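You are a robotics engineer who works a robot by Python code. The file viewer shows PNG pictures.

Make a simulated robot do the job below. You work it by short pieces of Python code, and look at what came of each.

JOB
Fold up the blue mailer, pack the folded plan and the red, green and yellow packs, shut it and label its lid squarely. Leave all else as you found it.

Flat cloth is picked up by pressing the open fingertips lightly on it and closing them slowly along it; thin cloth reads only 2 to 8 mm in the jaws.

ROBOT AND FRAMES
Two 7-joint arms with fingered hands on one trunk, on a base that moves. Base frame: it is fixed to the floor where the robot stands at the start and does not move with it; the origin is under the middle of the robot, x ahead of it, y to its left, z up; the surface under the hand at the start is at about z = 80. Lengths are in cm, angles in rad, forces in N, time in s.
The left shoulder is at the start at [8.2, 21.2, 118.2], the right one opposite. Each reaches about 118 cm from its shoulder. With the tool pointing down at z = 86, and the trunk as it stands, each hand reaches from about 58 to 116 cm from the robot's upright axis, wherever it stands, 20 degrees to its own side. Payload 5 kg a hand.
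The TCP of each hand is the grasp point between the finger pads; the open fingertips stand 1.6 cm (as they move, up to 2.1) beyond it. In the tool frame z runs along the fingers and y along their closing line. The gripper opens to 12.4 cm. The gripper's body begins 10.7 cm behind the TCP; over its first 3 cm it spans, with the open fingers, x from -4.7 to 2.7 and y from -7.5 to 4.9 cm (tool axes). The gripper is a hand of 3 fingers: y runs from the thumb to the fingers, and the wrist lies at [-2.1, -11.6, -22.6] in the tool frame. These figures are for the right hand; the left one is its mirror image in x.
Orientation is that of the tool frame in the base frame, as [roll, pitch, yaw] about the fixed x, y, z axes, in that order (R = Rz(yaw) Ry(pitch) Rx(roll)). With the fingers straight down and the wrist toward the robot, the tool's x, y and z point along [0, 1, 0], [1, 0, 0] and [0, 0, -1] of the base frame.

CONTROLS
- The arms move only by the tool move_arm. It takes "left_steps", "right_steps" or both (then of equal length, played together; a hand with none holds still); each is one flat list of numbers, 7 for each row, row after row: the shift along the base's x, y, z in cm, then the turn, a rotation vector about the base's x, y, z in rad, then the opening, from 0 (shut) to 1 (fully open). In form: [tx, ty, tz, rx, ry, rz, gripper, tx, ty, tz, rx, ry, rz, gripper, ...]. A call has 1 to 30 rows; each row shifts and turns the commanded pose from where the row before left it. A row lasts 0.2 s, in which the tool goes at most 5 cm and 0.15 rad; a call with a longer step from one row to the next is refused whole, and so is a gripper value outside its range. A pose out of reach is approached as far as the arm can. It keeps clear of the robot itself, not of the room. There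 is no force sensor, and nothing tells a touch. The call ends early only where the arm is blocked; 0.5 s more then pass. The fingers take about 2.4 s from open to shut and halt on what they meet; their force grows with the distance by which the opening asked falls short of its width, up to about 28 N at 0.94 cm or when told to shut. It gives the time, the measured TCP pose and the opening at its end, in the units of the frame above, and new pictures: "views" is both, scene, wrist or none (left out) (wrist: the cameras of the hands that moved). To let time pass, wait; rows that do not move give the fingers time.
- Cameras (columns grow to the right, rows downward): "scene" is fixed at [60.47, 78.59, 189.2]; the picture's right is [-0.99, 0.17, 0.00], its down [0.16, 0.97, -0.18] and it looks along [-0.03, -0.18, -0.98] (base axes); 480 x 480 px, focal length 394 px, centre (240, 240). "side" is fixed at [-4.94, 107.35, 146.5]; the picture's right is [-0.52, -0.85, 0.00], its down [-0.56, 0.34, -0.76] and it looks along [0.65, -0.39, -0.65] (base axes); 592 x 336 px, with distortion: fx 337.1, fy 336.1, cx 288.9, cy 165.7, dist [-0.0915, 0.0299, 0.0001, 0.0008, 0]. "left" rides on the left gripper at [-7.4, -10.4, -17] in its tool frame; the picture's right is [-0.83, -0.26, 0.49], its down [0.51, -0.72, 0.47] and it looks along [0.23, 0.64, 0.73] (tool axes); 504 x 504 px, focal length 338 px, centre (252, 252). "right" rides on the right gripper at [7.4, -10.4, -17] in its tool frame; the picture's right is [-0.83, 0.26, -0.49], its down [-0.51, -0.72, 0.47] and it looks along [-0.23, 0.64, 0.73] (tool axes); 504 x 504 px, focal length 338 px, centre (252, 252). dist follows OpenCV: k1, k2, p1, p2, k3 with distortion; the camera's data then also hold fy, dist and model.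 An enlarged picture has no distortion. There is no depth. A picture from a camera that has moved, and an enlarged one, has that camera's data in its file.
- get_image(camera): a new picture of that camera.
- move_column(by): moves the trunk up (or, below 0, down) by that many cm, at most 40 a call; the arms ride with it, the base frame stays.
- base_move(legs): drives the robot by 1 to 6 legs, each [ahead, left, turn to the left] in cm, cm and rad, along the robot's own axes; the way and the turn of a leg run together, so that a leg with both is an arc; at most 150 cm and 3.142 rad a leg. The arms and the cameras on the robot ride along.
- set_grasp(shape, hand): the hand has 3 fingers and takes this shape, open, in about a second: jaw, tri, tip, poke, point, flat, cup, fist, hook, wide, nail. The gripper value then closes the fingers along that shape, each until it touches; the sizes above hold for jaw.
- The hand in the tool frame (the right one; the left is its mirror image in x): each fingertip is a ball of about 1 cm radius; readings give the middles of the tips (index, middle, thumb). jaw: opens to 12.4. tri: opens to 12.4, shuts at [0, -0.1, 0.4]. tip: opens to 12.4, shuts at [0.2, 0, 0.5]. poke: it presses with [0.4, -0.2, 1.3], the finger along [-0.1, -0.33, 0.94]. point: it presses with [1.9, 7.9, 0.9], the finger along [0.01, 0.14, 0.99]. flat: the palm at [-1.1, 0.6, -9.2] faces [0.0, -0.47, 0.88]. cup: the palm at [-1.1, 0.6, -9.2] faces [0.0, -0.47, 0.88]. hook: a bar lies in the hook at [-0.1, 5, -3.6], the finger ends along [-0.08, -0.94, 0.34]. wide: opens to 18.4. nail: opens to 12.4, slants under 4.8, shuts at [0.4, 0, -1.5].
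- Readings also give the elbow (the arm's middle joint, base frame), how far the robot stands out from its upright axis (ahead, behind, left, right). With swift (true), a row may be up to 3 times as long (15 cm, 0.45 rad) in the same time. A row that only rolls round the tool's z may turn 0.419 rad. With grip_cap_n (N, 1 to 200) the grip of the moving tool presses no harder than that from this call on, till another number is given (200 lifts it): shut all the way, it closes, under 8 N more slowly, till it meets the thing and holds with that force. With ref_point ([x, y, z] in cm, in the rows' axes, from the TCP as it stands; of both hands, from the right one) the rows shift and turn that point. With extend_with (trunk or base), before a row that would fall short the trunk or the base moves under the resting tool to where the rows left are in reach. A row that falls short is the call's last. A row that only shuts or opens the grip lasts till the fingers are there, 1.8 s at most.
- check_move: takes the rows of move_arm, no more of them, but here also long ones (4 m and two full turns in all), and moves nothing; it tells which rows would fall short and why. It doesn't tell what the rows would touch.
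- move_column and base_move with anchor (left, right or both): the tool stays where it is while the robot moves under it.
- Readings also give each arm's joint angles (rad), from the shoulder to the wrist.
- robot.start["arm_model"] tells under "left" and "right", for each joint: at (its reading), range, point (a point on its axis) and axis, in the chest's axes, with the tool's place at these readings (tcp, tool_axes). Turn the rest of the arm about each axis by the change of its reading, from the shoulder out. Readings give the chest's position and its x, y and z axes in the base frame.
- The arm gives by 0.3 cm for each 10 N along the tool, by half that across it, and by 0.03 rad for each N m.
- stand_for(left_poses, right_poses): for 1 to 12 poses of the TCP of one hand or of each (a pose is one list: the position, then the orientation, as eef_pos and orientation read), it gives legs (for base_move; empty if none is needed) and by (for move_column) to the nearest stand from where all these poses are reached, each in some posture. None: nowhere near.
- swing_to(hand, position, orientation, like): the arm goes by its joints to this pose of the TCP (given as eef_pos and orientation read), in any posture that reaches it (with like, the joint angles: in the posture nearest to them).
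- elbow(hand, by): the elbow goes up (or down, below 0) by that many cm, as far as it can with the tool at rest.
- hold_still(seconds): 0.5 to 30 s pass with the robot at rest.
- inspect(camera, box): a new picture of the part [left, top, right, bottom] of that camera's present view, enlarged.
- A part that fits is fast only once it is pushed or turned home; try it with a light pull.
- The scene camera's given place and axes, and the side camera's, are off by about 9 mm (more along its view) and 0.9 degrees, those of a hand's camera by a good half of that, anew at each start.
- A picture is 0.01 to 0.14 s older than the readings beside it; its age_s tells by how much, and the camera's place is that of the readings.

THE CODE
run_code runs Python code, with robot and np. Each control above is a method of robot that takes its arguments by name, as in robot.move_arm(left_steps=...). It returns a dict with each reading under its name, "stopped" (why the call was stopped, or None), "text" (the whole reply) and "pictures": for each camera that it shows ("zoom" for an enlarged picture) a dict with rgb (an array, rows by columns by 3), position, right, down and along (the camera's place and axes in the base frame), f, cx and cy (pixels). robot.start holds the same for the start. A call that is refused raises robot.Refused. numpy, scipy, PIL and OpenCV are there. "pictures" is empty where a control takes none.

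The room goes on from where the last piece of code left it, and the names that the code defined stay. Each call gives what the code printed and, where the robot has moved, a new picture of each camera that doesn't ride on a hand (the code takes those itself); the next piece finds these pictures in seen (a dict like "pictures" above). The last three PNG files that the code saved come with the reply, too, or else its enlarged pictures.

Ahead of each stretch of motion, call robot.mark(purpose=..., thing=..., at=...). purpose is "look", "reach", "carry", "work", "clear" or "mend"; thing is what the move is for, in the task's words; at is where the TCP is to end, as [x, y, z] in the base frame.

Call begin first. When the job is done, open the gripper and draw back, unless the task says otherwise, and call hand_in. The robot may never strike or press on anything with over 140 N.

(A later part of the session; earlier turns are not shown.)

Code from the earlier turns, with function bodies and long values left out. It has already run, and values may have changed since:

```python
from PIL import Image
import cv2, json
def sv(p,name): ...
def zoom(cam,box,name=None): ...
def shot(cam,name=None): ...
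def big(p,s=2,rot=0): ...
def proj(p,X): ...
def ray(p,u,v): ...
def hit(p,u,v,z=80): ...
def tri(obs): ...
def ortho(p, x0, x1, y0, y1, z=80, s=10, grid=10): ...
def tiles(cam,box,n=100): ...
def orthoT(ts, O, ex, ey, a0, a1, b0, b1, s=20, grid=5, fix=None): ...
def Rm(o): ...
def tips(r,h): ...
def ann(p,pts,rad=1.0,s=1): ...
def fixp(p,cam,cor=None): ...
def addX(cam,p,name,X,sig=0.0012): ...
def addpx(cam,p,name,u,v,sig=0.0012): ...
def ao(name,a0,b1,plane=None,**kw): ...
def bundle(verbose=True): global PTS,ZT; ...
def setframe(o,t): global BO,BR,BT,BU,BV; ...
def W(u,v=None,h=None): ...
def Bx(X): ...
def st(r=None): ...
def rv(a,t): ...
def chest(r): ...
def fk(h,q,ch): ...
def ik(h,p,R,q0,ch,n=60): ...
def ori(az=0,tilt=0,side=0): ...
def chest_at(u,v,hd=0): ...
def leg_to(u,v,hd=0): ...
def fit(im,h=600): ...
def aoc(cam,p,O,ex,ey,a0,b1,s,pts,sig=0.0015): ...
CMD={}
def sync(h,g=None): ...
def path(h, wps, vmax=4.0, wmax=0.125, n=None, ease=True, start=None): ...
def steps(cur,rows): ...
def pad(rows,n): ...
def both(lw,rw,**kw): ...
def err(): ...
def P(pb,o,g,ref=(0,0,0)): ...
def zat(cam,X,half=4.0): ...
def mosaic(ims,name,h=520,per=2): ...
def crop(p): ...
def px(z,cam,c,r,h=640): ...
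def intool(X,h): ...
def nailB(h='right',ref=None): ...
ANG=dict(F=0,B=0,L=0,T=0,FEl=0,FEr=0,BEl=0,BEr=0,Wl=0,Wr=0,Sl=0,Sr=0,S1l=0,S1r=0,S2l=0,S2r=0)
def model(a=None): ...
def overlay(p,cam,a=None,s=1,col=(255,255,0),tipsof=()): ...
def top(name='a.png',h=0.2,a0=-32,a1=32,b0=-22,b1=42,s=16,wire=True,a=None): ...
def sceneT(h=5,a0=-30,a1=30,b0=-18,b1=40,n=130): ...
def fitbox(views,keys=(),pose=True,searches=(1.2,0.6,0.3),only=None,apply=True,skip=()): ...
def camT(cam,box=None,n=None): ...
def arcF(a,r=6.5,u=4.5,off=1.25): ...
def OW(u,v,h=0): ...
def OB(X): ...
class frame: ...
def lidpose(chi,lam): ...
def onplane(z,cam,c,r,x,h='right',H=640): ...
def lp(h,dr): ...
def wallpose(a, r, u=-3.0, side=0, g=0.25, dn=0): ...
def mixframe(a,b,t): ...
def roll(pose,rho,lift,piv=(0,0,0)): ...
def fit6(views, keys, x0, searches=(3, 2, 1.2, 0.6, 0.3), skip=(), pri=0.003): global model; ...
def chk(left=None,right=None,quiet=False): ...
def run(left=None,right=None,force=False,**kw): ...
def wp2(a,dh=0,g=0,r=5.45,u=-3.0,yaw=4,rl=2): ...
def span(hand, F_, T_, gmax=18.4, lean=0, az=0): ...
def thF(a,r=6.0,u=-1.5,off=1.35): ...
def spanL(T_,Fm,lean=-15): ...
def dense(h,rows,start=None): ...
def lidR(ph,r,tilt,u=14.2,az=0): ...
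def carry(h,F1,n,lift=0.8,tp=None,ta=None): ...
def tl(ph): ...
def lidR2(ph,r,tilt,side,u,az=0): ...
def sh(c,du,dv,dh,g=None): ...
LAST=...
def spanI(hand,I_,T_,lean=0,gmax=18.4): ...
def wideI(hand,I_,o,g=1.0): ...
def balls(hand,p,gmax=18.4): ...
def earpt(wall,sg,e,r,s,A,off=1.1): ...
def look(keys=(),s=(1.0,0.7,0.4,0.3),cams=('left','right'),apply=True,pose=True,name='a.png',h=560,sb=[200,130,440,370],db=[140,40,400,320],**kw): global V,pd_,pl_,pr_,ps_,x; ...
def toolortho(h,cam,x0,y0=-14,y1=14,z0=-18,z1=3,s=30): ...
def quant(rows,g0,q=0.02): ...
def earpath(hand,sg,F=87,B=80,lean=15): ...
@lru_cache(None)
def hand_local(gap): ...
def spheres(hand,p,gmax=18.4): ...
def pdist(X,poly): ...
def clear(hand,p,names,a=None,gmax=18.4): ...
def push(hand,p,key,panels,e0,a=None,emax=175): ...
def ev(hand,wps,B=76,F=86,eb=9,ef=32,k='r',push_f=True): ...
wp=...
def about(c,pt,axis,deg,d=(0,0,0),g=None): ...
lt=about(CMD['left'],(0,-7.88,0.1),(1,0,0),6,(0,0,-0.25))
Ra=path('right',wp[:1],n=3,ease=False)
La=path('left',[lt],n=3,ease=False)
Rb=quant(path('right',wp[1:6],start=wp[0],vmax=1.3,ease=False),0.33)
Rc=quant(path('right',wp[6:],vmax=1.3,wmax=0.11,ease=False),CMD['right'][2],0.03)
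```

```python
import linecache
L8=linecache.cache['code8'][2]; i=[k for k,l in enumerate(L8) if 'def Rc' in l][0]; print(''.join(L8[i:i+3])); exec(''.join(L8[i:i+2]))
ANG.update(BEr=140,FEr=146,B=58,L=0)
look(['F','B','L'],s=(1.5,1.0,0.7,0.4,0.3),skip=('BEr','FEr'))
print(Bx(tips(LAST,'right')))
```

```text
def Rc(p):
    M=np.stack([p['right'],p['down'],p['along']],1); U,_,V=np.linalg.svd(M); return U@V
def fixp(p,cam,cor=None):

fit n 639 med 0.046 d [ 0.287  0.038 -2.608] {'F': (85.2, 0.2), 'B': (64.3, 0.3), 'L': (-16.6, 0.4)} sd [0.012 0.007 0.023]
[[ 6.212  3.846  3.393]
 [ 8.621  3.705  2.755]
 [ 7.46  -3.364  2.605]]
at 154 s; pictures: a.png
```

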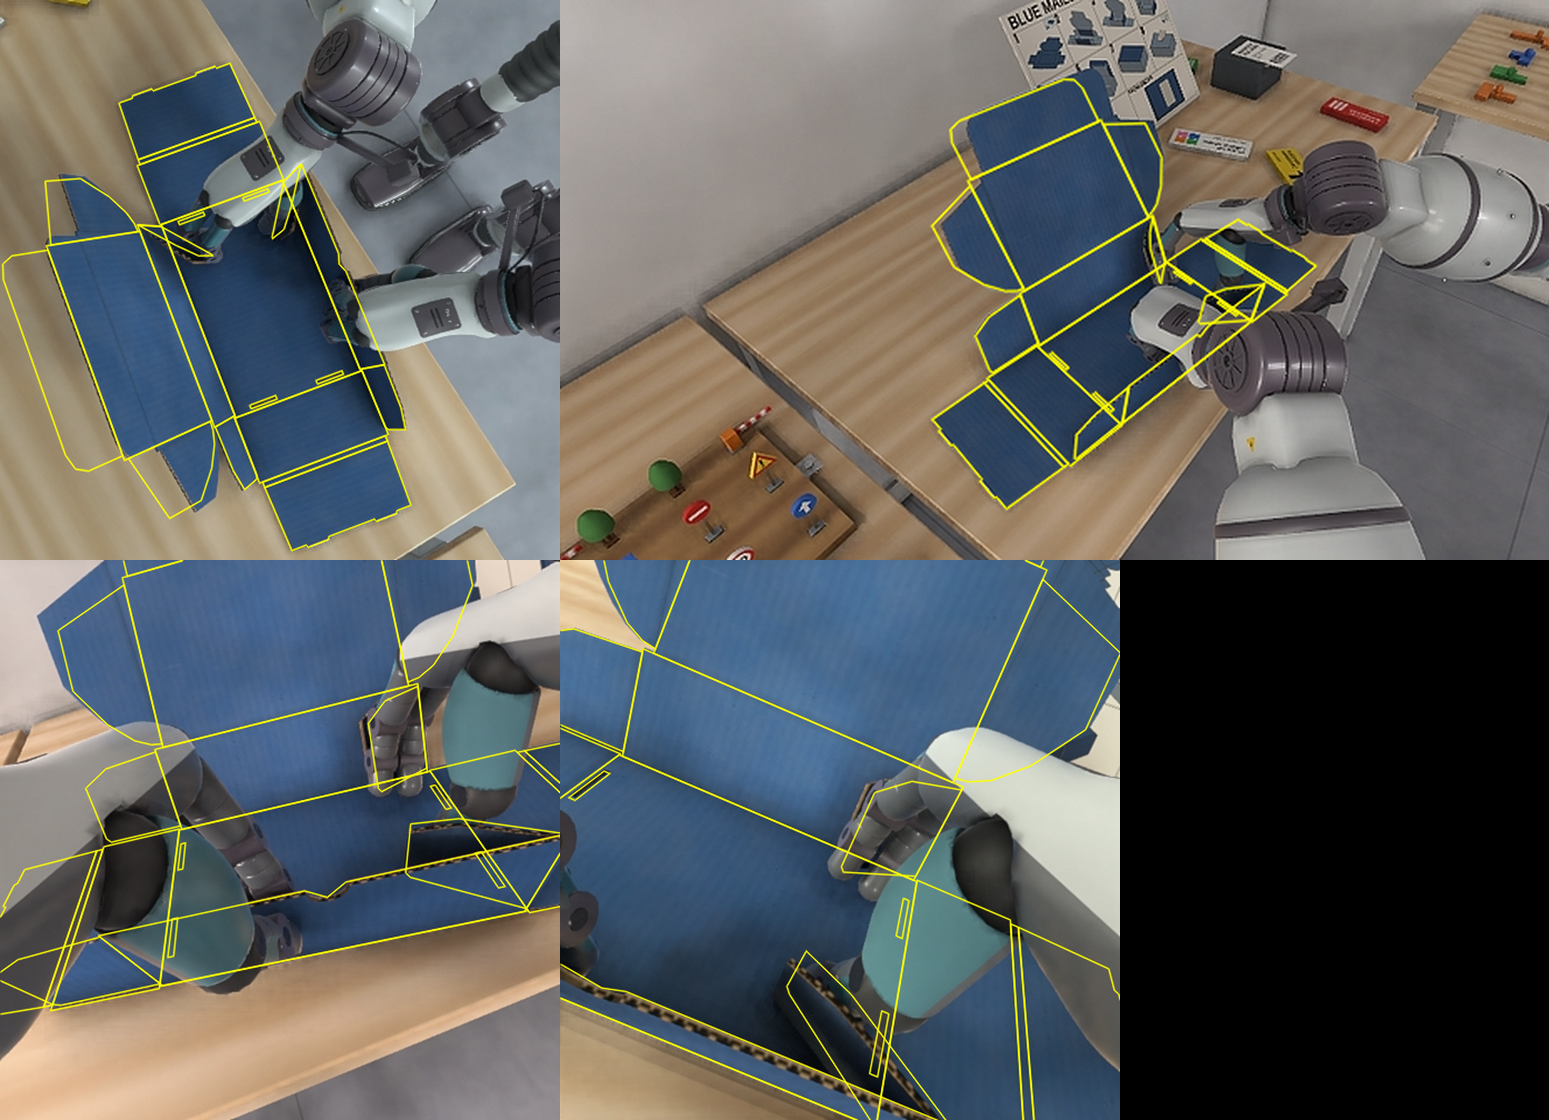

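```python
ANG.update(B=62,L=0,BEr=150,FEr=150)
x=fitbox(sceneT(25,-32,32,-18,28)+camT('left'),['B'],True,(0.6,0.4,0.3),skip=('BEr','FEr','T'))
im=top(None,0.0,-45,65,-30,30,16)
for u in range(-40,66,10):
    cv2.line(im,(int((u+45)*16),0),(int((u+45)*16),im.shape[0]),(255,255,255),1); cv2.putText(im,str(u),(int((u+45)*16)+2,14),0,0.5,(255,0,0),1)
for v in range(-30,31,10):
    cv2.line(im,(0,int((30-v)*16)),(im.shape[1],int((30-v)*16)),(255,255,255),1); cv2.putText(im,str(v),(2,int((30-v)*16)-2),0,0.5,(255,0,0),1)
Image.fromarray(im).save('a.png'); print(OB(BO),np.degrees(BT))
```

```text
fit n 289 med 0.039 d [-0.036  0.005  0.07 ] {'B': (63.2, 0.1)} sd [0.015 0.009 0.029]
[  4.402 -11.774   0.   ] 10.31820160967209
at 154 s; pictures: a.png
```

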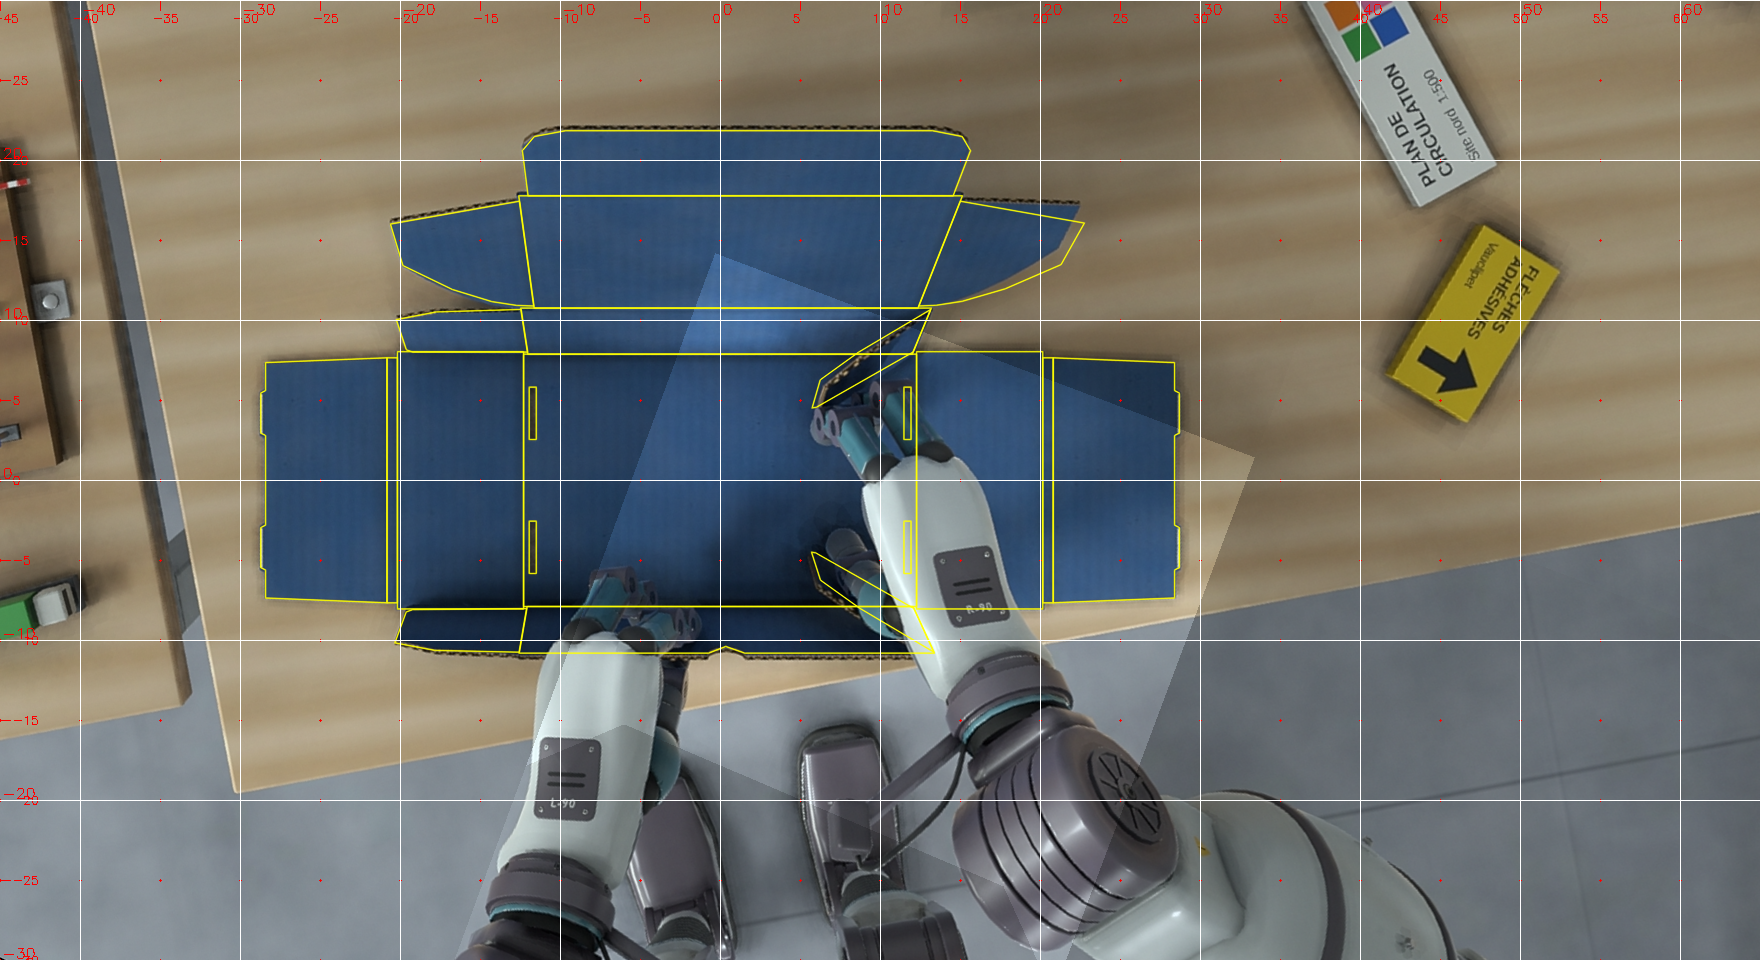

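```python
E0=W(-30.3,-19.5,0); E1=W(65,-2.0,0)
def edge_in(X):
    d=(E1-E0)/np.linalg.norm(E1-E0); n=np.array([-d[1],d[0],0]); return (np.array(X)-E0)@n
l=CMD['left']; r=CMD['right']; L_=[];R_=[]
for t in np.linspace(0,1,7)[1:]:
    s=t*t*(3-2*t)
    L_.append(about(l,(-5,-8,0),(0,0,1),-10*s,(0,-1.5*s,0.3))); R_.append(about(r,(-5,-8,0),(0,0,1),-10*s,(0,-1.5*s,0)))
R_+= [sh(R_[-1],0,0,-0.8),sh(R_[-1],0,0,-1.4),sh(R_[-1],0,0,-1.7)]
robot.mark(purpose='carry',thing='blue mailer: side panel over the table edge',at=list(map(float,R_[-1][0])))
run(left=L_,right=R_); err()
c=about((BO,BR,0),(-5,-8,0),(0,0,1),-10,(0,-1.5,0)); setframe(c[0],BT-np.radians(10)); BO[2]=79.9
ANG.update(Wr=-10)
look(['B','F'],s=(2.0,1.5,1.0,0.6,0.4,0.3),skip=('BEr','FEr','T','Wr'),sb=[190,130,440,380])
print(Bx(tips(LAST,'right')),edge_in(W(28.4,-7.35,0)),edge_in(W(12.3,-7.9,0)),np.degrees(BT))
```

```text
l meas-cmd B [-0.232 -0.073  0.   ] rot [0.25  0.261 0.026]
r meas-cmd B [ 0.122 -0.113  0.63 ] rot [-0.359  0.063 -0.095]
fit n 438 med 0.051 d [-0.556  0.455  3.902] {'B': (63.1, 0.1), 'F': (80.9, 0.3)} sd [0.012 0.009 0.032]
[[ 7.494  2.336  2.267]
 [ 9.653  2.379  1.666]
 [ 8.033 -4.093  1.701]] -3.4735930389598355 0.5725928546574479 4.220269913341951
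at 157 s; pictures: scene, side, a.png
```

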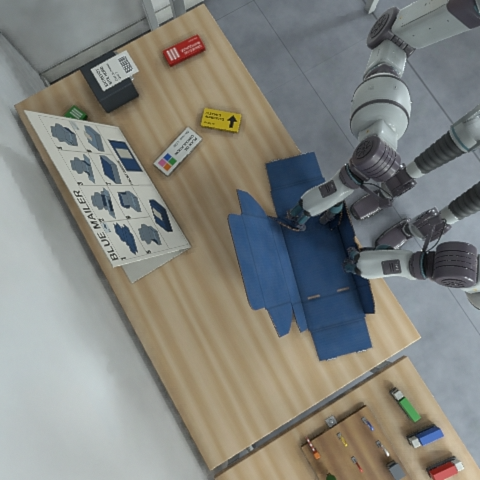

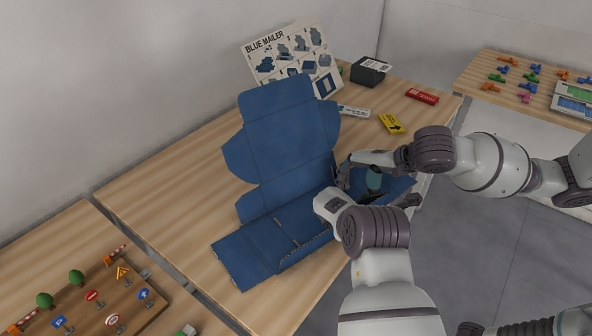

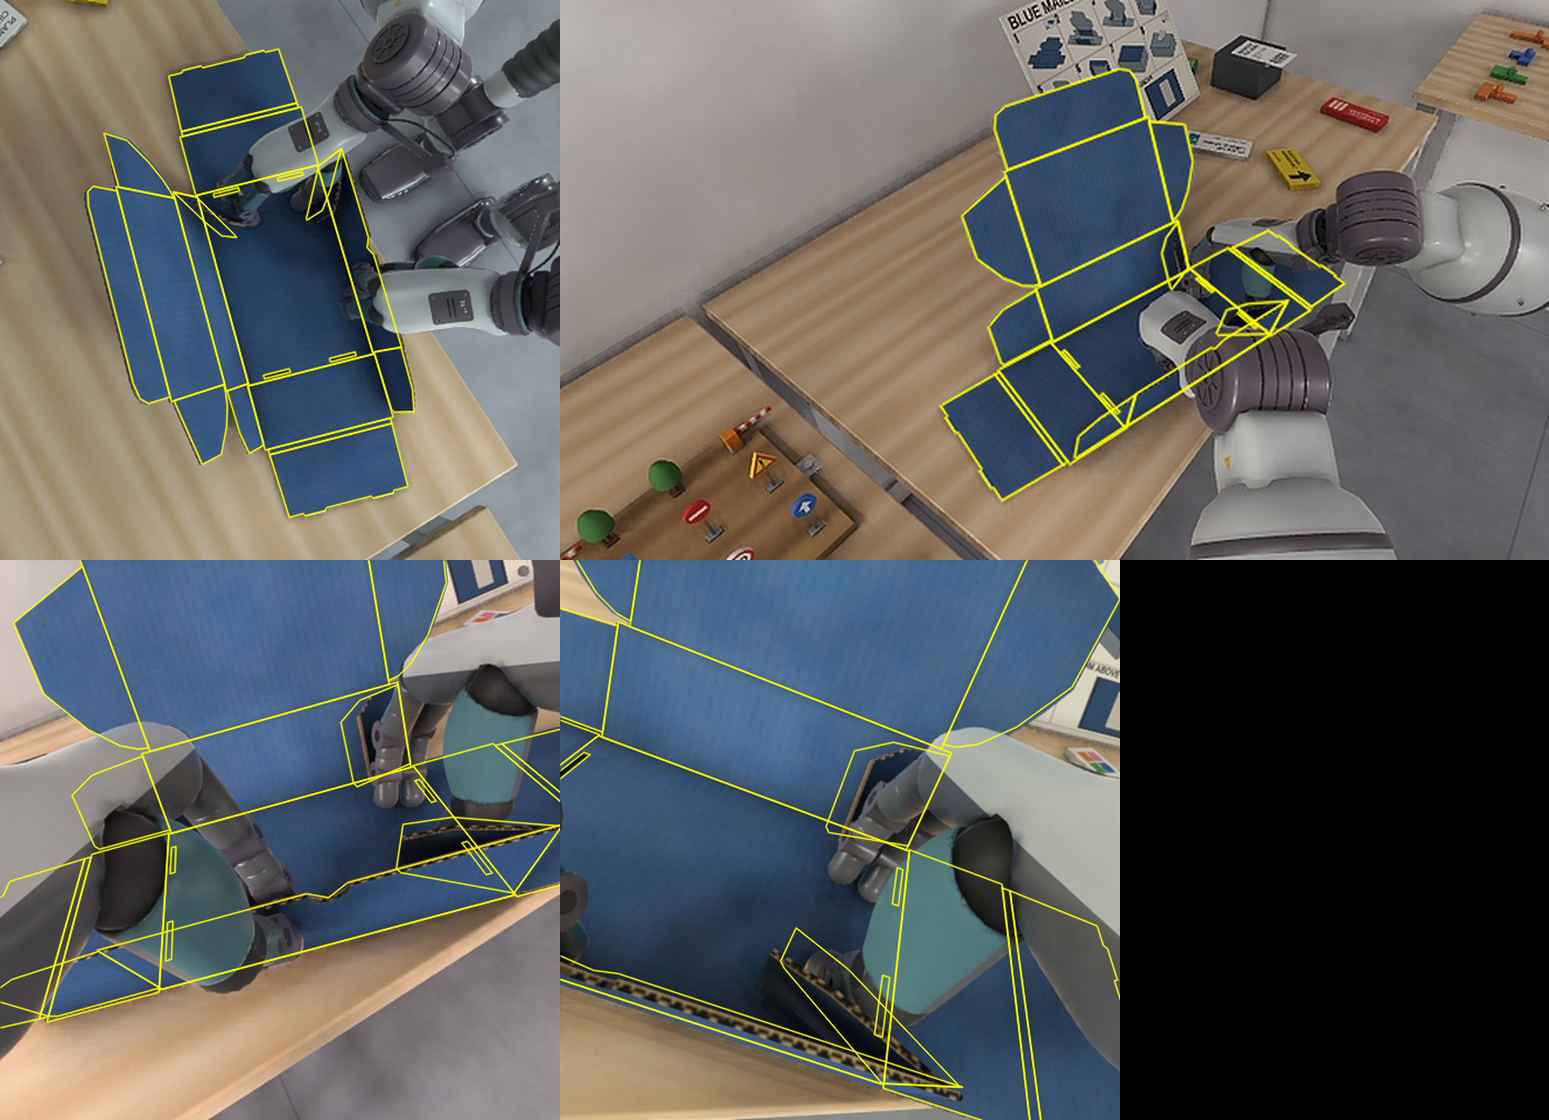

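```python
d=(E1-E0)/np.linalg.norm(E1-E0); EN=np.array([-d[1],d[0],0]); nb=EN@BR
l=CMD['left']; r=CMD['right']
L_=[sh(l,-nb[0]*s,-nb[1]*s,0) for s in(0,0.7,1.6,2.2,2.2)]
R_=[sh(r,-nb[0]*s,-nb[1]*s,z) for s,z in((0,.55),(0.7,.6),(1.6,.6),(2.2,.6),(2.2,0.2))]
robot.mark(purpose='carry',thing='blue mailer: side panel over the table edge',at=list(map(float,R_[-1][0])))
run(left=L_,right=R_); err()
setframe(BO-2.2*EN,BT); BO[2]=79.9; ANG.update(BEr=137,FEr=152)
look(['B','F'],s=(1.5,1.0,0.6,0.4,0.3),skip=('BEr','FEr','T','Wr'),sb=[190,130,440,380])
print(Bx(tips(LAST,'right')),edge_in(W(28.4,-7.35,0)),edge_in(W(12.3,-7.9,0)),np.degrees(BT))
```

```text
l meas-cmd B [-0.146 -0.166  0.07 ] rot [0.22  0.286 0.026]
r meas-cmd B [-0.069  0.133  0.51 ] rot [-0.198  0.023 -0.025]
fit n 466 med 0.064 d [-0.191  0.18   1.352] {'B': (63.6, 0.1), 'F': (78.8, 0.2)} sd [0.012 0.01  0.037]
[[ 7.533  2.211  2.356]
 [ 9.692  2.208  1.756]
 [ 7.83  -4.02   1.767]] -4.8494957098250415 -1.172231978927816 5.571848912574206
at 158 s; pictures: scene, side, a.png
```

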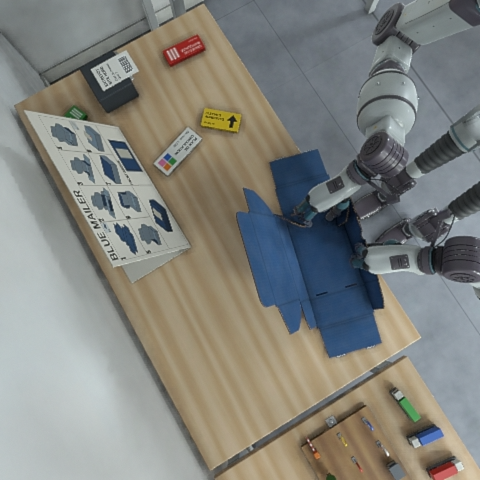

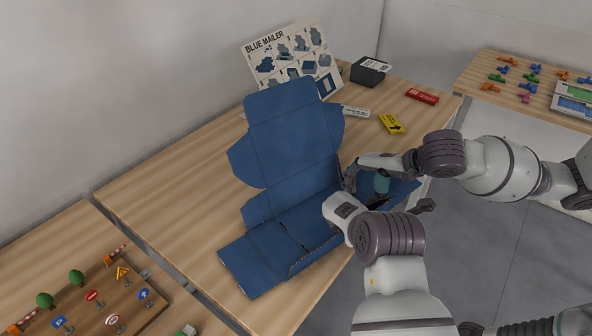

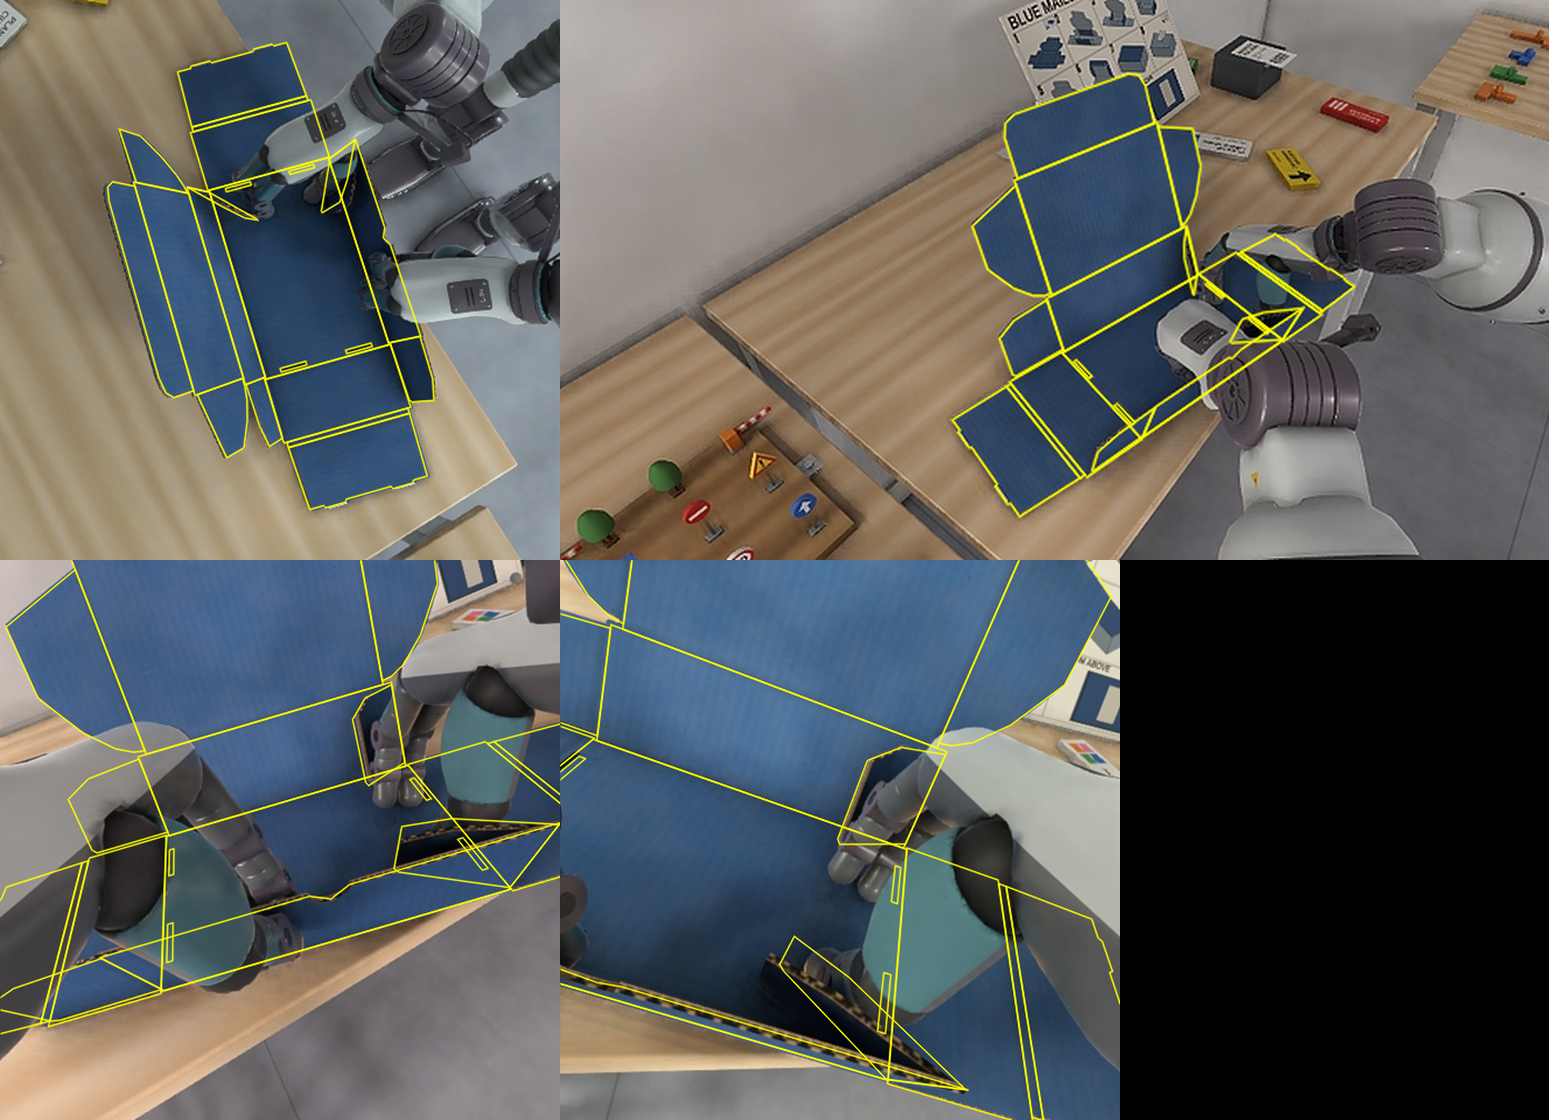

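```python
def evL(wps,B=63,F=70):
    for p in wps:
        B,c1=push('left',p,'B',['BEl','B'],B,dict(F=F),92)
        e,c3=push('left',p,'BEl',['BEl'],0,dict(F=F,B=min(B,88)))
        c=clear('left',p,['Wl','L','F','FEl','table'],dict(B=min(B,88),F=F))
        print(balls('left',p)[[0,1,2]].round(1).tolist(),'g%.2f'%p[2],'| B',B,c1,'e',e,'|',{n:v[:2] for n,v in c.items()})
wl=[spanI('left',I_,T_,ln) for I_,T_,ln in[((-22,14.8,8.5),(-24,-5.3,11.3),-22),((-19.5,14.8,5.6),(-21,-5.1,10.2),-22),((-16.3,14.3,5.0),(-17.2,-5.5,10),-22),((-15.6,11.8,5.0),(-14.5,-8,9.8),-22),((-15.2,9.8,5.0),(-12.5,-9.8,9.7),-22),((-15.0,8.3,5.0),(-11.2,-11.2,9.5),-22),((-15.0,8.3,4.8),(-11.0,-11.3,8.0),-22),((-14.5,10.0,5.0),(-11.0,-9.2,8.4),-22)]]
evL(wl)
```

```text
[[-22.0, 14.8, 8.5], [-24.3, 14.8, 7.6], [-24.0, -5.3, 11.3]] g1.00 | B 63 (4.64, 'idist', [-19.5, 10.6, 5.4]) e 0 | {'Wl': (4.13, 'imid'), 'L': (9.91, 'idist'), 'F': (12.48, 'tdist'), 'FEl': (7.45, 'tdist'), 'table': (6.56, 'mdist')}
[[-19.5, 14.8, 5.6], [-21.8, 14.7, 4.7], [-21.0, -5.1, 10.2]] g1.00 | B 63 (2.98, 'idist', [-18.7, 10.8, 5.8]) e 0 | {'Wl': (2.86, 'iprox'), 'L': (7.93, 'idist'), 'F': (9.71, 'tdist'), 'FEl': (5.7, 'tdist'), 'table': (3.69, 'mdist')}
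[[-16.3, 14.3, 5.0], [-18.6, 14.1, 4.1], [-17.2, -5.5, 10.0]] g1.00 | B 63 (2.36, 'idist', [-16.4, 11.2, 6.6]) e 0 | {'Wl': (0.53, 'iprox'), 'L': (5.08, 'idist'), 'F': (6.53, 'tdist'), 'FEl': (4.69, 'tdist'), 'table': (3.1, 'mdist')}
[[-15.6, 11.8, 5.0], [-17.8, 11.4, 4.1], [-14.5, -8.0, 9.8]] g1.00 | B 65 (0.0, 'mmid', [-18.5, 10.6, 6.0]) e 0 | {'Wl': (0.63, 'iprox'), 'L': (3.81, 'idist'), 'F': (3.13, 'tdist'), 'FEl': (2.53, 'tdist'), 'table': (3.08, 'mdist')}
[[-15.2, 9.8, 5.0], [-17.4, 9.2, 4.1], [-12.5, -9.8, 9.7]] g0.99 | B 88 (0.05, 'mmid', [-18.5, 8.1, 6.6]) e 0 | {'Wl': (-0.07, 'iprox'), 'L': (4.06, 'idist'), 'F': (1.34, 'tdist'), 'FEl': (1.45, 'tdist'), 'table': (3.1, 'mdist')}
[[-15.0, 8.3, 5.0], [-17.2, 7.6, 4.1], [-11.2, -11.2, 9.5]] g0.99 | B 92 (-1.14, 'mmid', [-18.2, 7.8, 6.1]) e 18 | {'Wl': (0.48, 'iprox'), 'L': (3.54, 'idist'), 'F': (1.07, 'tdist'), 'FEl': (1.33, 'tdist'), 'table': (3.09, 'mdist')}
Traceback (most recent call last):
  File "code106", line 8, in <module>
    evL(wl)
    ~~~^^^^
  File "code106", line 3, in evL
    B,c1=push('left',p,'B',['BEl','B'],B,dict(F=F),92)
         ~~~~^^^^^^^^^^^^^^^^^^^^^^^^^^^^^^^^^^^^^^^^^
  File "code97", line 44, in push
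    return e,c[k]
             ^
UnboundLocalError: cannot access local variable 'c' where it is not associated with a value
at 158 s; pictures: none, as the robot has not moved
```

```python
def minclear(hand,rows,names,a=None,gmax=18.4):
    best={}
    for i,p in enumerate(rows):
        for n,v in clear(hand,p,names,a,gmax).items():
            if n not in best or v[0]<best[n][0]: best[n]=(v[0],v[1],i)
    return best
l=CMD['left']
w0=[(l[0],l[1],0.2)]
w1=[sh(l,-0.3,-0.6,3.0,0.25),sh(l,-1.5,-0.8,6.5,0.4),P((-15,-2,14),(-3,-6,-22),0.9)]+wl[:3]
La=path('left',w1,start=w0[0],vmax=3.2); Lb=path('left',wl[3:6],start=wl[2],vmax=1.2,ease=False)
print(len(La),len(Lb),[round(r[2],2) for r in La])
print(minclear('left',La[1:],['F','FEl','BEl','B','Wl','L','table'],dict(F=72)))
print(chk(w0+La+Lb,None))
```

```text
14 6 [0.23, 0.31, 0.43, 0.54, 0.66, 0.77, 0.89, 0.92, 0.95, 0.97, 0.99, 1.0, 1.0, 1.0]
{'F': (2.35, 'tdist', 0), 'FEl': (4.44, 'tdist', 12), 'BEl': (2.44, 'idist', 12), 'B': (4.48, 'idist', 12), 'Wl': (0.52, 'iprox', 12), 'L': (5.13, 'idist', 12), 'table': (3.1, 'mdist', 12)}
CHECK: every row is in reach
True
at 158 s; pictures: scene, side
```

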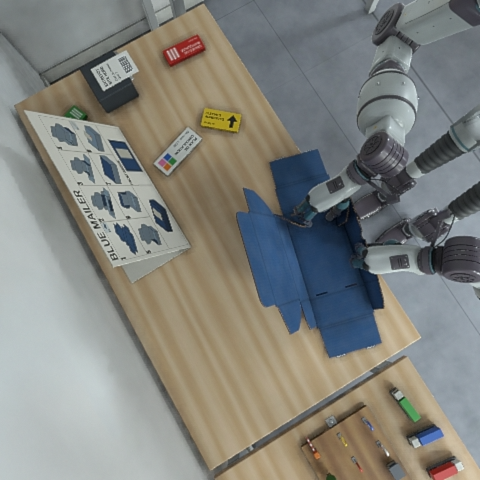

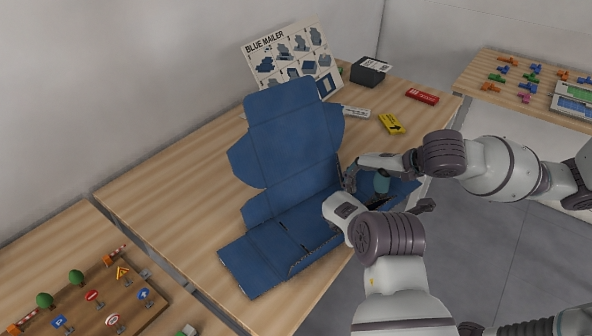

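```python
Lb=path('left',wl[3:5]+[spanI('left',(-15.1,9.0,5.0),(-11.8,-10.5,9.8),-22)],start=wl[2],vmax=1.2,ease=False)
robot.mark(purpose='reach',thing='front and back walls of the blue mailer, to hold them upright',at=list(map(float,Lb[-1][0])))
run(left=w0+La+[(p,R,1.0) for p,R,g in Lb]); err()
ANG.update(B=88,F=70,BEl=10,BEr=155)
look(['B','F','BEl'],s=(1.5,1.0,0.6,0.4,0.3),skip=('BEr','FEr','T','Wr'),sb=[190,130,440,380])
print(Bx(tips(LAST,'left')),edge_in(W(28.4,-7.35,0)),np.degrees(BT))
```

```text
l meas-cmd B [-0.146 -0.051  0.012] rot [ 0.441  0.261 -0.362]
r meas-cmd B [-0.036  0.132  0.47 ] rot [-0.197  0.027 -0.025]
fit n 425 med 0.05 d [ 0.274  0.356 -2.531] {'B': (81.2, 0.1), 'F': (94.6, 0.6), 'BEl': (-10.0, 0.7)} sd [0.018 0.008 0.034]
[[-15.889   7.898   5.195]
 [-17.907   7.289   4.261]
 [-11.81  -11.519   9.797]] -5.688914430937201 3.0411697022169415
at 164 s; pictures: scene, side, a.png
```

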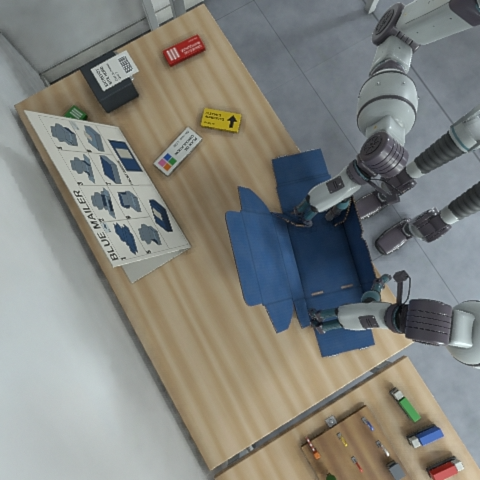

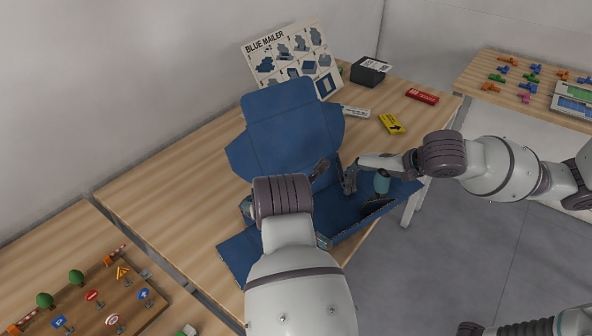

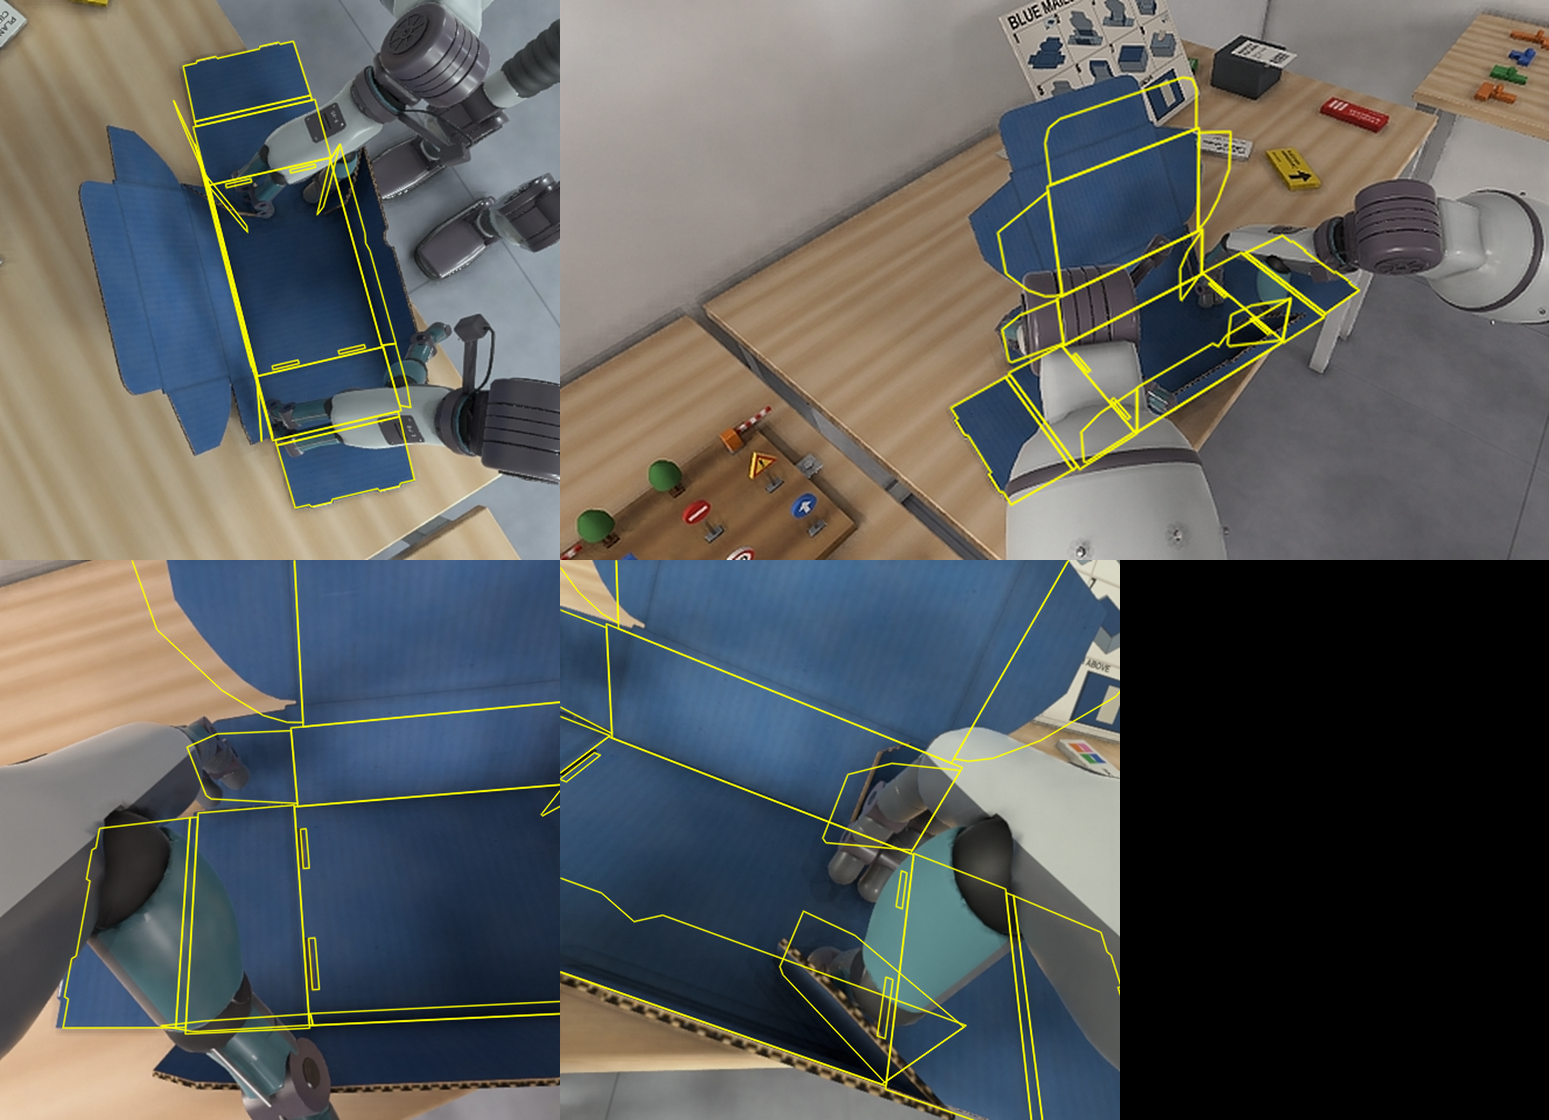

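```python
ANG.update(B=57,F=66,BEl=0,BEr=137,L=0,Wl=0)
look(['B','F','BEl','L','Wl'],s=(1.2,0.8,0.5,0.3),skip=('BEr','FEr','T','Wr'),sb=[190,130,440,380])
print(Bx(tips(LAST,'left')),Bx(tips(LAST,'right')),edge_in(W(28.4,-7.35,0)),np.degrees(BT))
print(minclear('left',La[8:]+Lb,['BEl','Wl']))
```

```text
fit n 430 med 0.035 d [-0.095 -0.007  0.032] {'B': (58.8, 0.5), 'F': (95.1, 0.4), 'BEl': (-1.1, 0.7), 'L': (-1.2, 0.7), 'Wl': (2.2, 0.8)} sd [0.014 0.008 0.036]
[[-15.79    7.914   5.195]
 [-17.808   7.305   4.261]
 [-11.722 -11.505   9.797]] [[ 7.297  2.175  2.316]
 [ 9.454  2.266  1.716]
 [ 7.954 -3.946  1.712]] -5.652578114927991 3.0732673826385106
{'BEl': (-0.91, 'idist', 8), 'Wl': (1.45, 'iprox', 5)}
at 164 s; pictures: a.png
```

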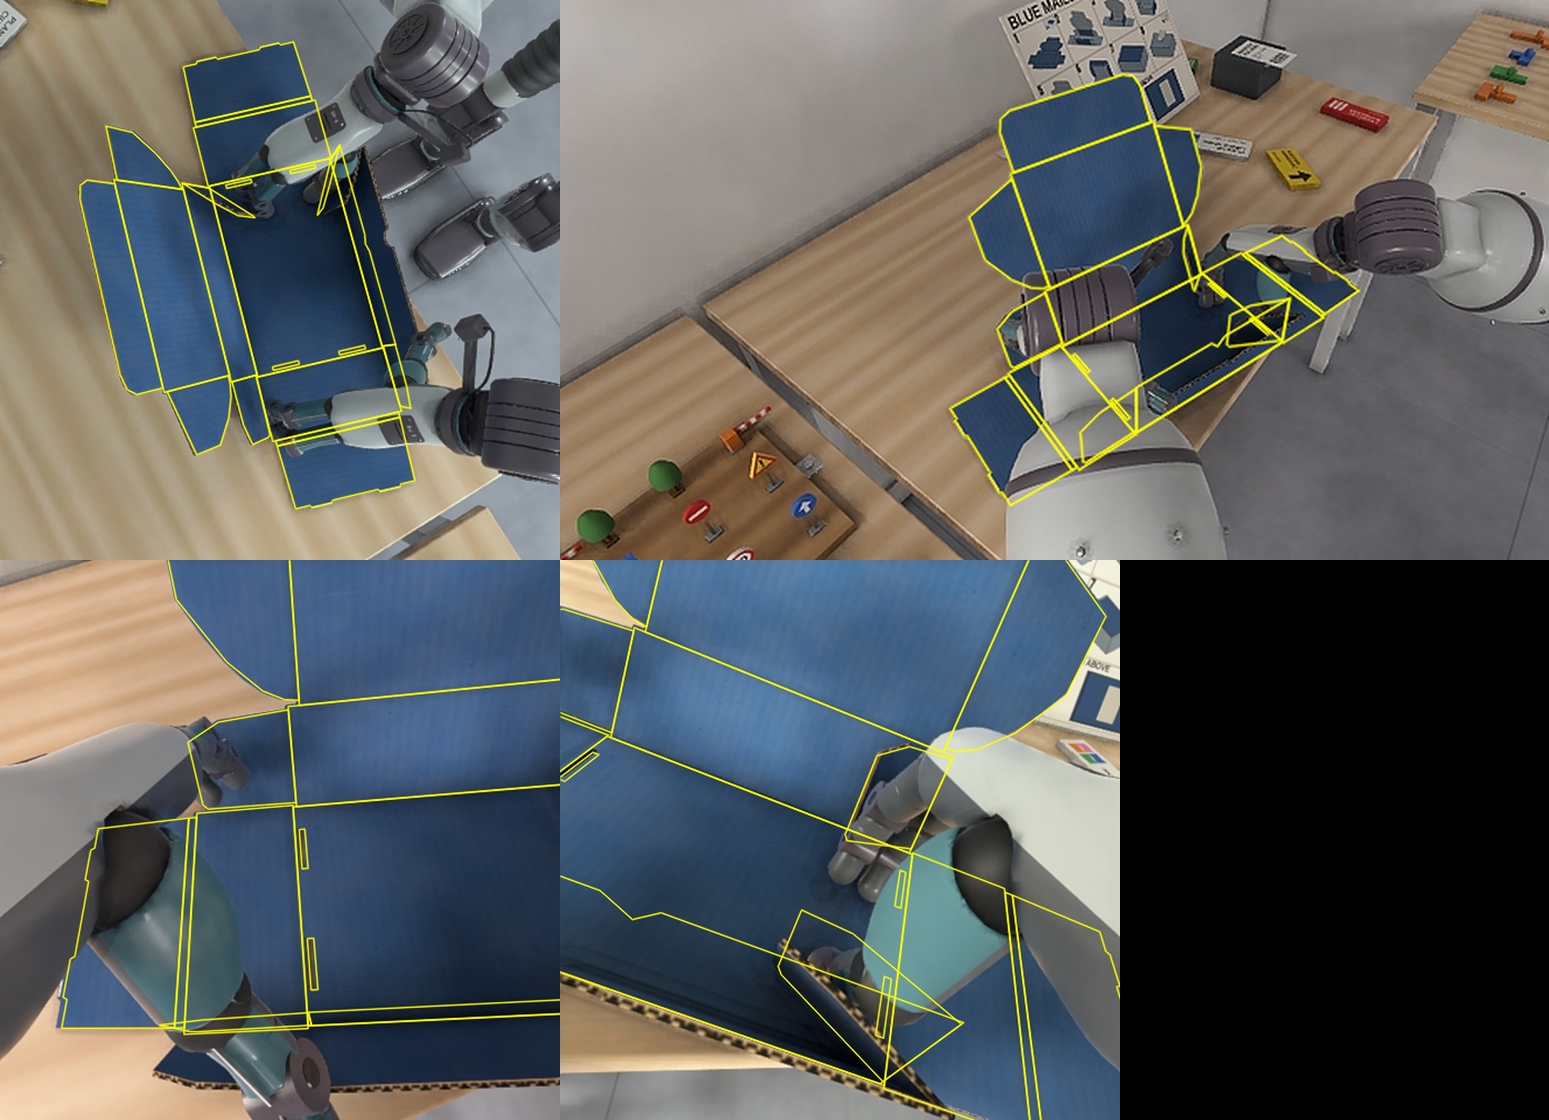

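```python
ANG.update(F=66,B=58.8,L=-1,FEr=150)
def lw_(I_,o,g): return wideI('left',I_,o,g)
for e in(0,20,45,70,90,120,148): print(e,earpt('B',-1,e,6,2.2,64).round(1),earpt('F',-1,e,6,2.2,66).round(1))
pre=[lw_((-20.0,8.2,5.3),(-8,-8,-20),0.85),lw_((-21.8,10.5,4.2),(-22,-3,-17),0.6),lw_((-21.0,12.6,2.8),(-38,2,-15),0.4),lw_((-18.4,12.0,2.3),(-42,3,-15),0.33)]
wq=[lw_((-18.1,9.7,2.2),(-42,3,-15),0.33),lw_((-18.0,7.7,2.7),(-42,4,-15),0.33),lw_((-17.1,5.7,3.6),(-42,5,-15),0.33),lw_((-15.3,4.0,4.4),(-42,5,-15),0.33),lw_((-13.9,3.4,4.6),(-45,6,-15),0.40)]
wr=[spanI('left',I_,T_,-15) for I_,T_ in[((-13.5,3.3,4.6),(-21.6,-4.5,3.0)),((-13.4,3.3,4.6),(-21.2,-9.5,2.6)),((-13.3,3.3,4.6),(-18.4,-10.3,2.4)),((-13.2,3.3,4.6),(-18.0,-7.7,2.7)),((-13.0,3.3,4.6),(-17.0,-5.6,3.4)),((-12.6,3.3,4.6),(-15.2,-4.0,4.0)),((-11.8,3.3,4.6),(-12.9,-3.4,4.2)),((-9.5,3.7,4.5),(-10.2,-3.7,4.1)),((-7.0,4.6,4.1),(-7.7,-5.0,3.7))]]
ev('left',pre[2:]+wq+wr,B=62,F=66,eb=0,ef=0,k='l')
print(minclear('left',path('left',pre),['BEl','FEl','Wl','F','table']))
```

```text
0 [-18.    9.8   1.6] [-18.   -9.8   1.7]
20 [-18.    7.9   2.5] [-18.   -7.8   2.5]
45 [-17.1   5.7   3.6] [-17.1  -5.6   3.5]
70 [-15.1   4.1   4.4] [-15.1  -4.    4.3]
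90 [-13.1   3.5   4.7] [-13.1  -3.3   4.6]
120 [-10.    3.7   4.6] [-10.   -3.5   4.4]
148 [-7.5  5.1  3.9] [-7.5 -5.   3.8]
[[-21.0, 12.6, 2.8], [-27.4, 5.7, 2.3]] g0.40 | B 0 (2.15, 'idist', [-19.5, 10.0, 4.2]) | F 0 (14.93, 'tdist', [-19.5, -8.2, 0.8]) | {'Wl': 4.27, 'L': 8.59, 'B': 7.84, 'table': 1.14, 'F': 19.5}
[[-18.4, 12.0, 2.3], [-24.4, 6.5, 1.7]] g0.33 | B 0 (1.5, 'idist', [-18.4, 9.7, 3.5]) | F 0 (14.4, 'tdist', [-19.2, -8.0, 0.4]) | {'Wl': 2.15, 'L': 5.79, 'B': 5.1, 'table': 0.61, 'F': 17.93}
[[-18.1, 9.7, 2.2], [-24.1, 4.2, 1.6]] g0.33 | B 8 (0.05, 'iprox', [-17.2, 10.6, 6.7]) | F 0 (12.14, 'tdist', [-19.3, -8.1, 0.6]) | {'Wl': 2.46, 'L': 5.06, 'B': 4.25, 'table': 0.51, 'F': 16.03}
[[-18.0, 7.7, 2.7], [-24.0, 2.2, 1.9]] g0.33 | B 29 (-0.0, 'iprox', [-16.9, 8.7, 7.5]) | F 0 (10.29, 'tdist', [-19.5, -8.2, 0.8]) | {'Wl': 3.22, 'L': 5.23, 'B': 4.13, 'table': 0.87, 'F': 14.64}
[[-17.1, 5.7, 3.6], [-23.1, 0.3, 2.7]] g0.33 | B 52 (0.05, 'iprox', [-15.5, 7.0, 8.2]) | F 0 (8.23, 'tdist', [-19.5, -8.2, 0.8]) | {'Wl': 3.96, 'L': 5.42, 'B': 4.17, 'table': 1.63, 'F': 12.83}
[[-15.3, 4.0, 4.4], [-21.3, -1.4, 3.5]] g0.33 | B 76 (0.07, 'imid', [-13.3, 4.9, 5.8]) | F 0 (6.34, 'tdist', [-19.5, -8.2, 0.8]) | {'Wl': 3.98, 'L': 5.47, 'B': 4.22, 'table': 2.43, 'F': 10.62}
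[[-13.9, 3.4, 4.6], [-21.1, -2.6, 3.4]] g0.40 | B 90 (0.02, 'imid', [-12.0, 4.5, 6.0]) | F 0 (5.2, 'tdist', [-19.5, -8.2, 0.9]) | {'Wl': 4.13, 'L': 5.04, 'B': 3.67, 'table': 2.36, 'F': 9.79}
[[-13.5, 3.3, 4.6], [-21.6, -4.5, 3.0]] g0.50 | B 91 (0.0, 'imid', [-11.9, 4.3, 6.2]) | F 0 (3.62, 'tdist', [-19.5, -8.4, 1.3]) | {'Wl': 4.83, 'L': 5.54, 'B': 3.95, 'table': 1.96, 'F': 9.33}
[[-13.4, 3.3, 4.6], [-21.2, -9.5, 2.6]] g0.71 | B 91 (0.4, 'idist', [-11.9, 3.3, 4.6]) | F 0 (0.58, 'tdist', [-19.5, -9.2, 3.0]) | {'Wl': 6.52, 'L': 6.87, 'B': 4.82, 'table': 1.56, 'F': 8.01}
[[-13.3, 3.3, 4.6], [-18.4, -10.3, 2.4]] g0.69 | B 91 (0.29, 'idist', [-11.9, 3.3, 4.6]) | F 22 (0.0, 'tprox', [-18.6, -8.0, 6.8]) | {'Wl': 6.98, 'L': 7.0, 'B': 5.15, 'table': 1.37, 'F': 5.34}
[[-13.2, 3.3, 4.6], [-18.0, -7.7, 2.7]] g0.55 | B 91 (0.16, 'imid', [-11.9, 4.2, 6.3]) | F 38 (0.1, 'tprox', [-17.9, -6.1, 7.4]) | {'Wl': 6.27, 'L': 6.49, 'B': 4.98, 'table': 1.66, 'F': 4.94}
[[-13.0, 3.3, 4.6], [-17.0, -5.6, 3.4]] g0.42 | B 94 (0.08, 'imid', [-11.6, 4.6, 6.0]) | F 52 (0.11, 'tprox', [-16.6, -4.7, 7.3]) | {'Wl': 5.45, 'L': 5.97, 'B': 4.48, 'table': 2.36, 'F': 4.89}
[[-12.6, 3.3, 4.6], [-15.2, -4.0, 4.0]] g0.31 | B 98 (0.04, 'imid', [-11.3, 4.9, 5.7]) | F 70 (0.08, 'tdist', [-14.1, -3.6, 4.2]) | {'Wl': 4.96, 'L': 5.28, 'B': 4.23, 'table': 2.93, 'F': 4.88}
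[[-11.8, 3.3, 4.6], [-12.9, -3.4, 4.2]] g0.26 | B 104 (0.04, 'imid', [-10.7, 5.1, 5.6]) | F 93 (0.02, 'tdist', [-11.8, -3.5, 4.2]) | {'Wl': 4.94, 'L': 4.98, 'B': 4.13, 'table': 2.93, 'F': 4.69}
[[-9.5, 3.7, 4.5], [-10.2, -3.7, 4.1]] g0.29 | B 127 (0.01, 'imid', [-8.8, 5.8, 5.3]) | F 120 (-0.0, 'tdist', [-9.2, -4.2, 3.9]) | {'Wl': 4.72, 'L': 4.61, 'B': 3.52, 'table': 2.83, 'F': 4.33}
[[-7.0, 4.6, 4.1], [-7.7, -5.0, 3.7]] g0.41 | B 149 (0.02, 'imid', [-6.7, 6.8, 4.9]) | F 148 (0.05, 'tdist', [-7.1, -5.9, 3.3]) | {'Wl': 4.25, 'L': 4.08, 'B': 2.76, 'table': 2.43, 'F': 2.99}
{'BEl': (1.04, 'idist', 6), 'FEl': (0.98, 'tdist', 1), 'Wl': (2.06, 'iprox', 9), 'F': (1.69, 'tdist', 0), 'table': (0.61, 'tdist', 9)}
at 164 s; pictures: none, as the robot has not moved
```

```python
La=quant(path('left',pre,n=12,ease=False),1.0); La[-1]=(La[-1][0],La[-1][1],0.33)
Lb=quant(path('left',wq,start=La[-1],vmax=1.3,ease=False),0.33,0.03); print(len(Lb))
robot.mark(purpose='work',thing='back left ear of the blue mailer',at=list(map(float,wq[-1][0])))
run(left=La+Lb); err()
ANG.update(BEl=88,B=66)
look(['B'],s=(1.2,0.8,0.5,0.3),skip=('BEr','FEr','T','Wr','F','FEl','BEl'),sb=[190,130,440,380])
print(Bx(tips(LAST,'left')),edge_in(W(28.4,-7.35,0)),np.degrees(BT))
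```

```text
9
l meas-cmd B [-0.142  0.062  0.111] rot [0.549 0.198 0.174]
r meas-cmd B [-0.043  0.1    0.5  ] rot [-0.198  0.019 -0.025]
fit n 496 med 0.127 d [-0.157 -0.33   2.685] {'B': (81.4, 0.1)} sd [0.021 0.014 0.039]
[[-13.504   4.686   4.608]
 [-15.127   6.111   4.014]
 [-21.095  -1.215   3.484]] -4.73953543859868 5.757943013931808
at 169 s; pictures: scene, side, a.png
```

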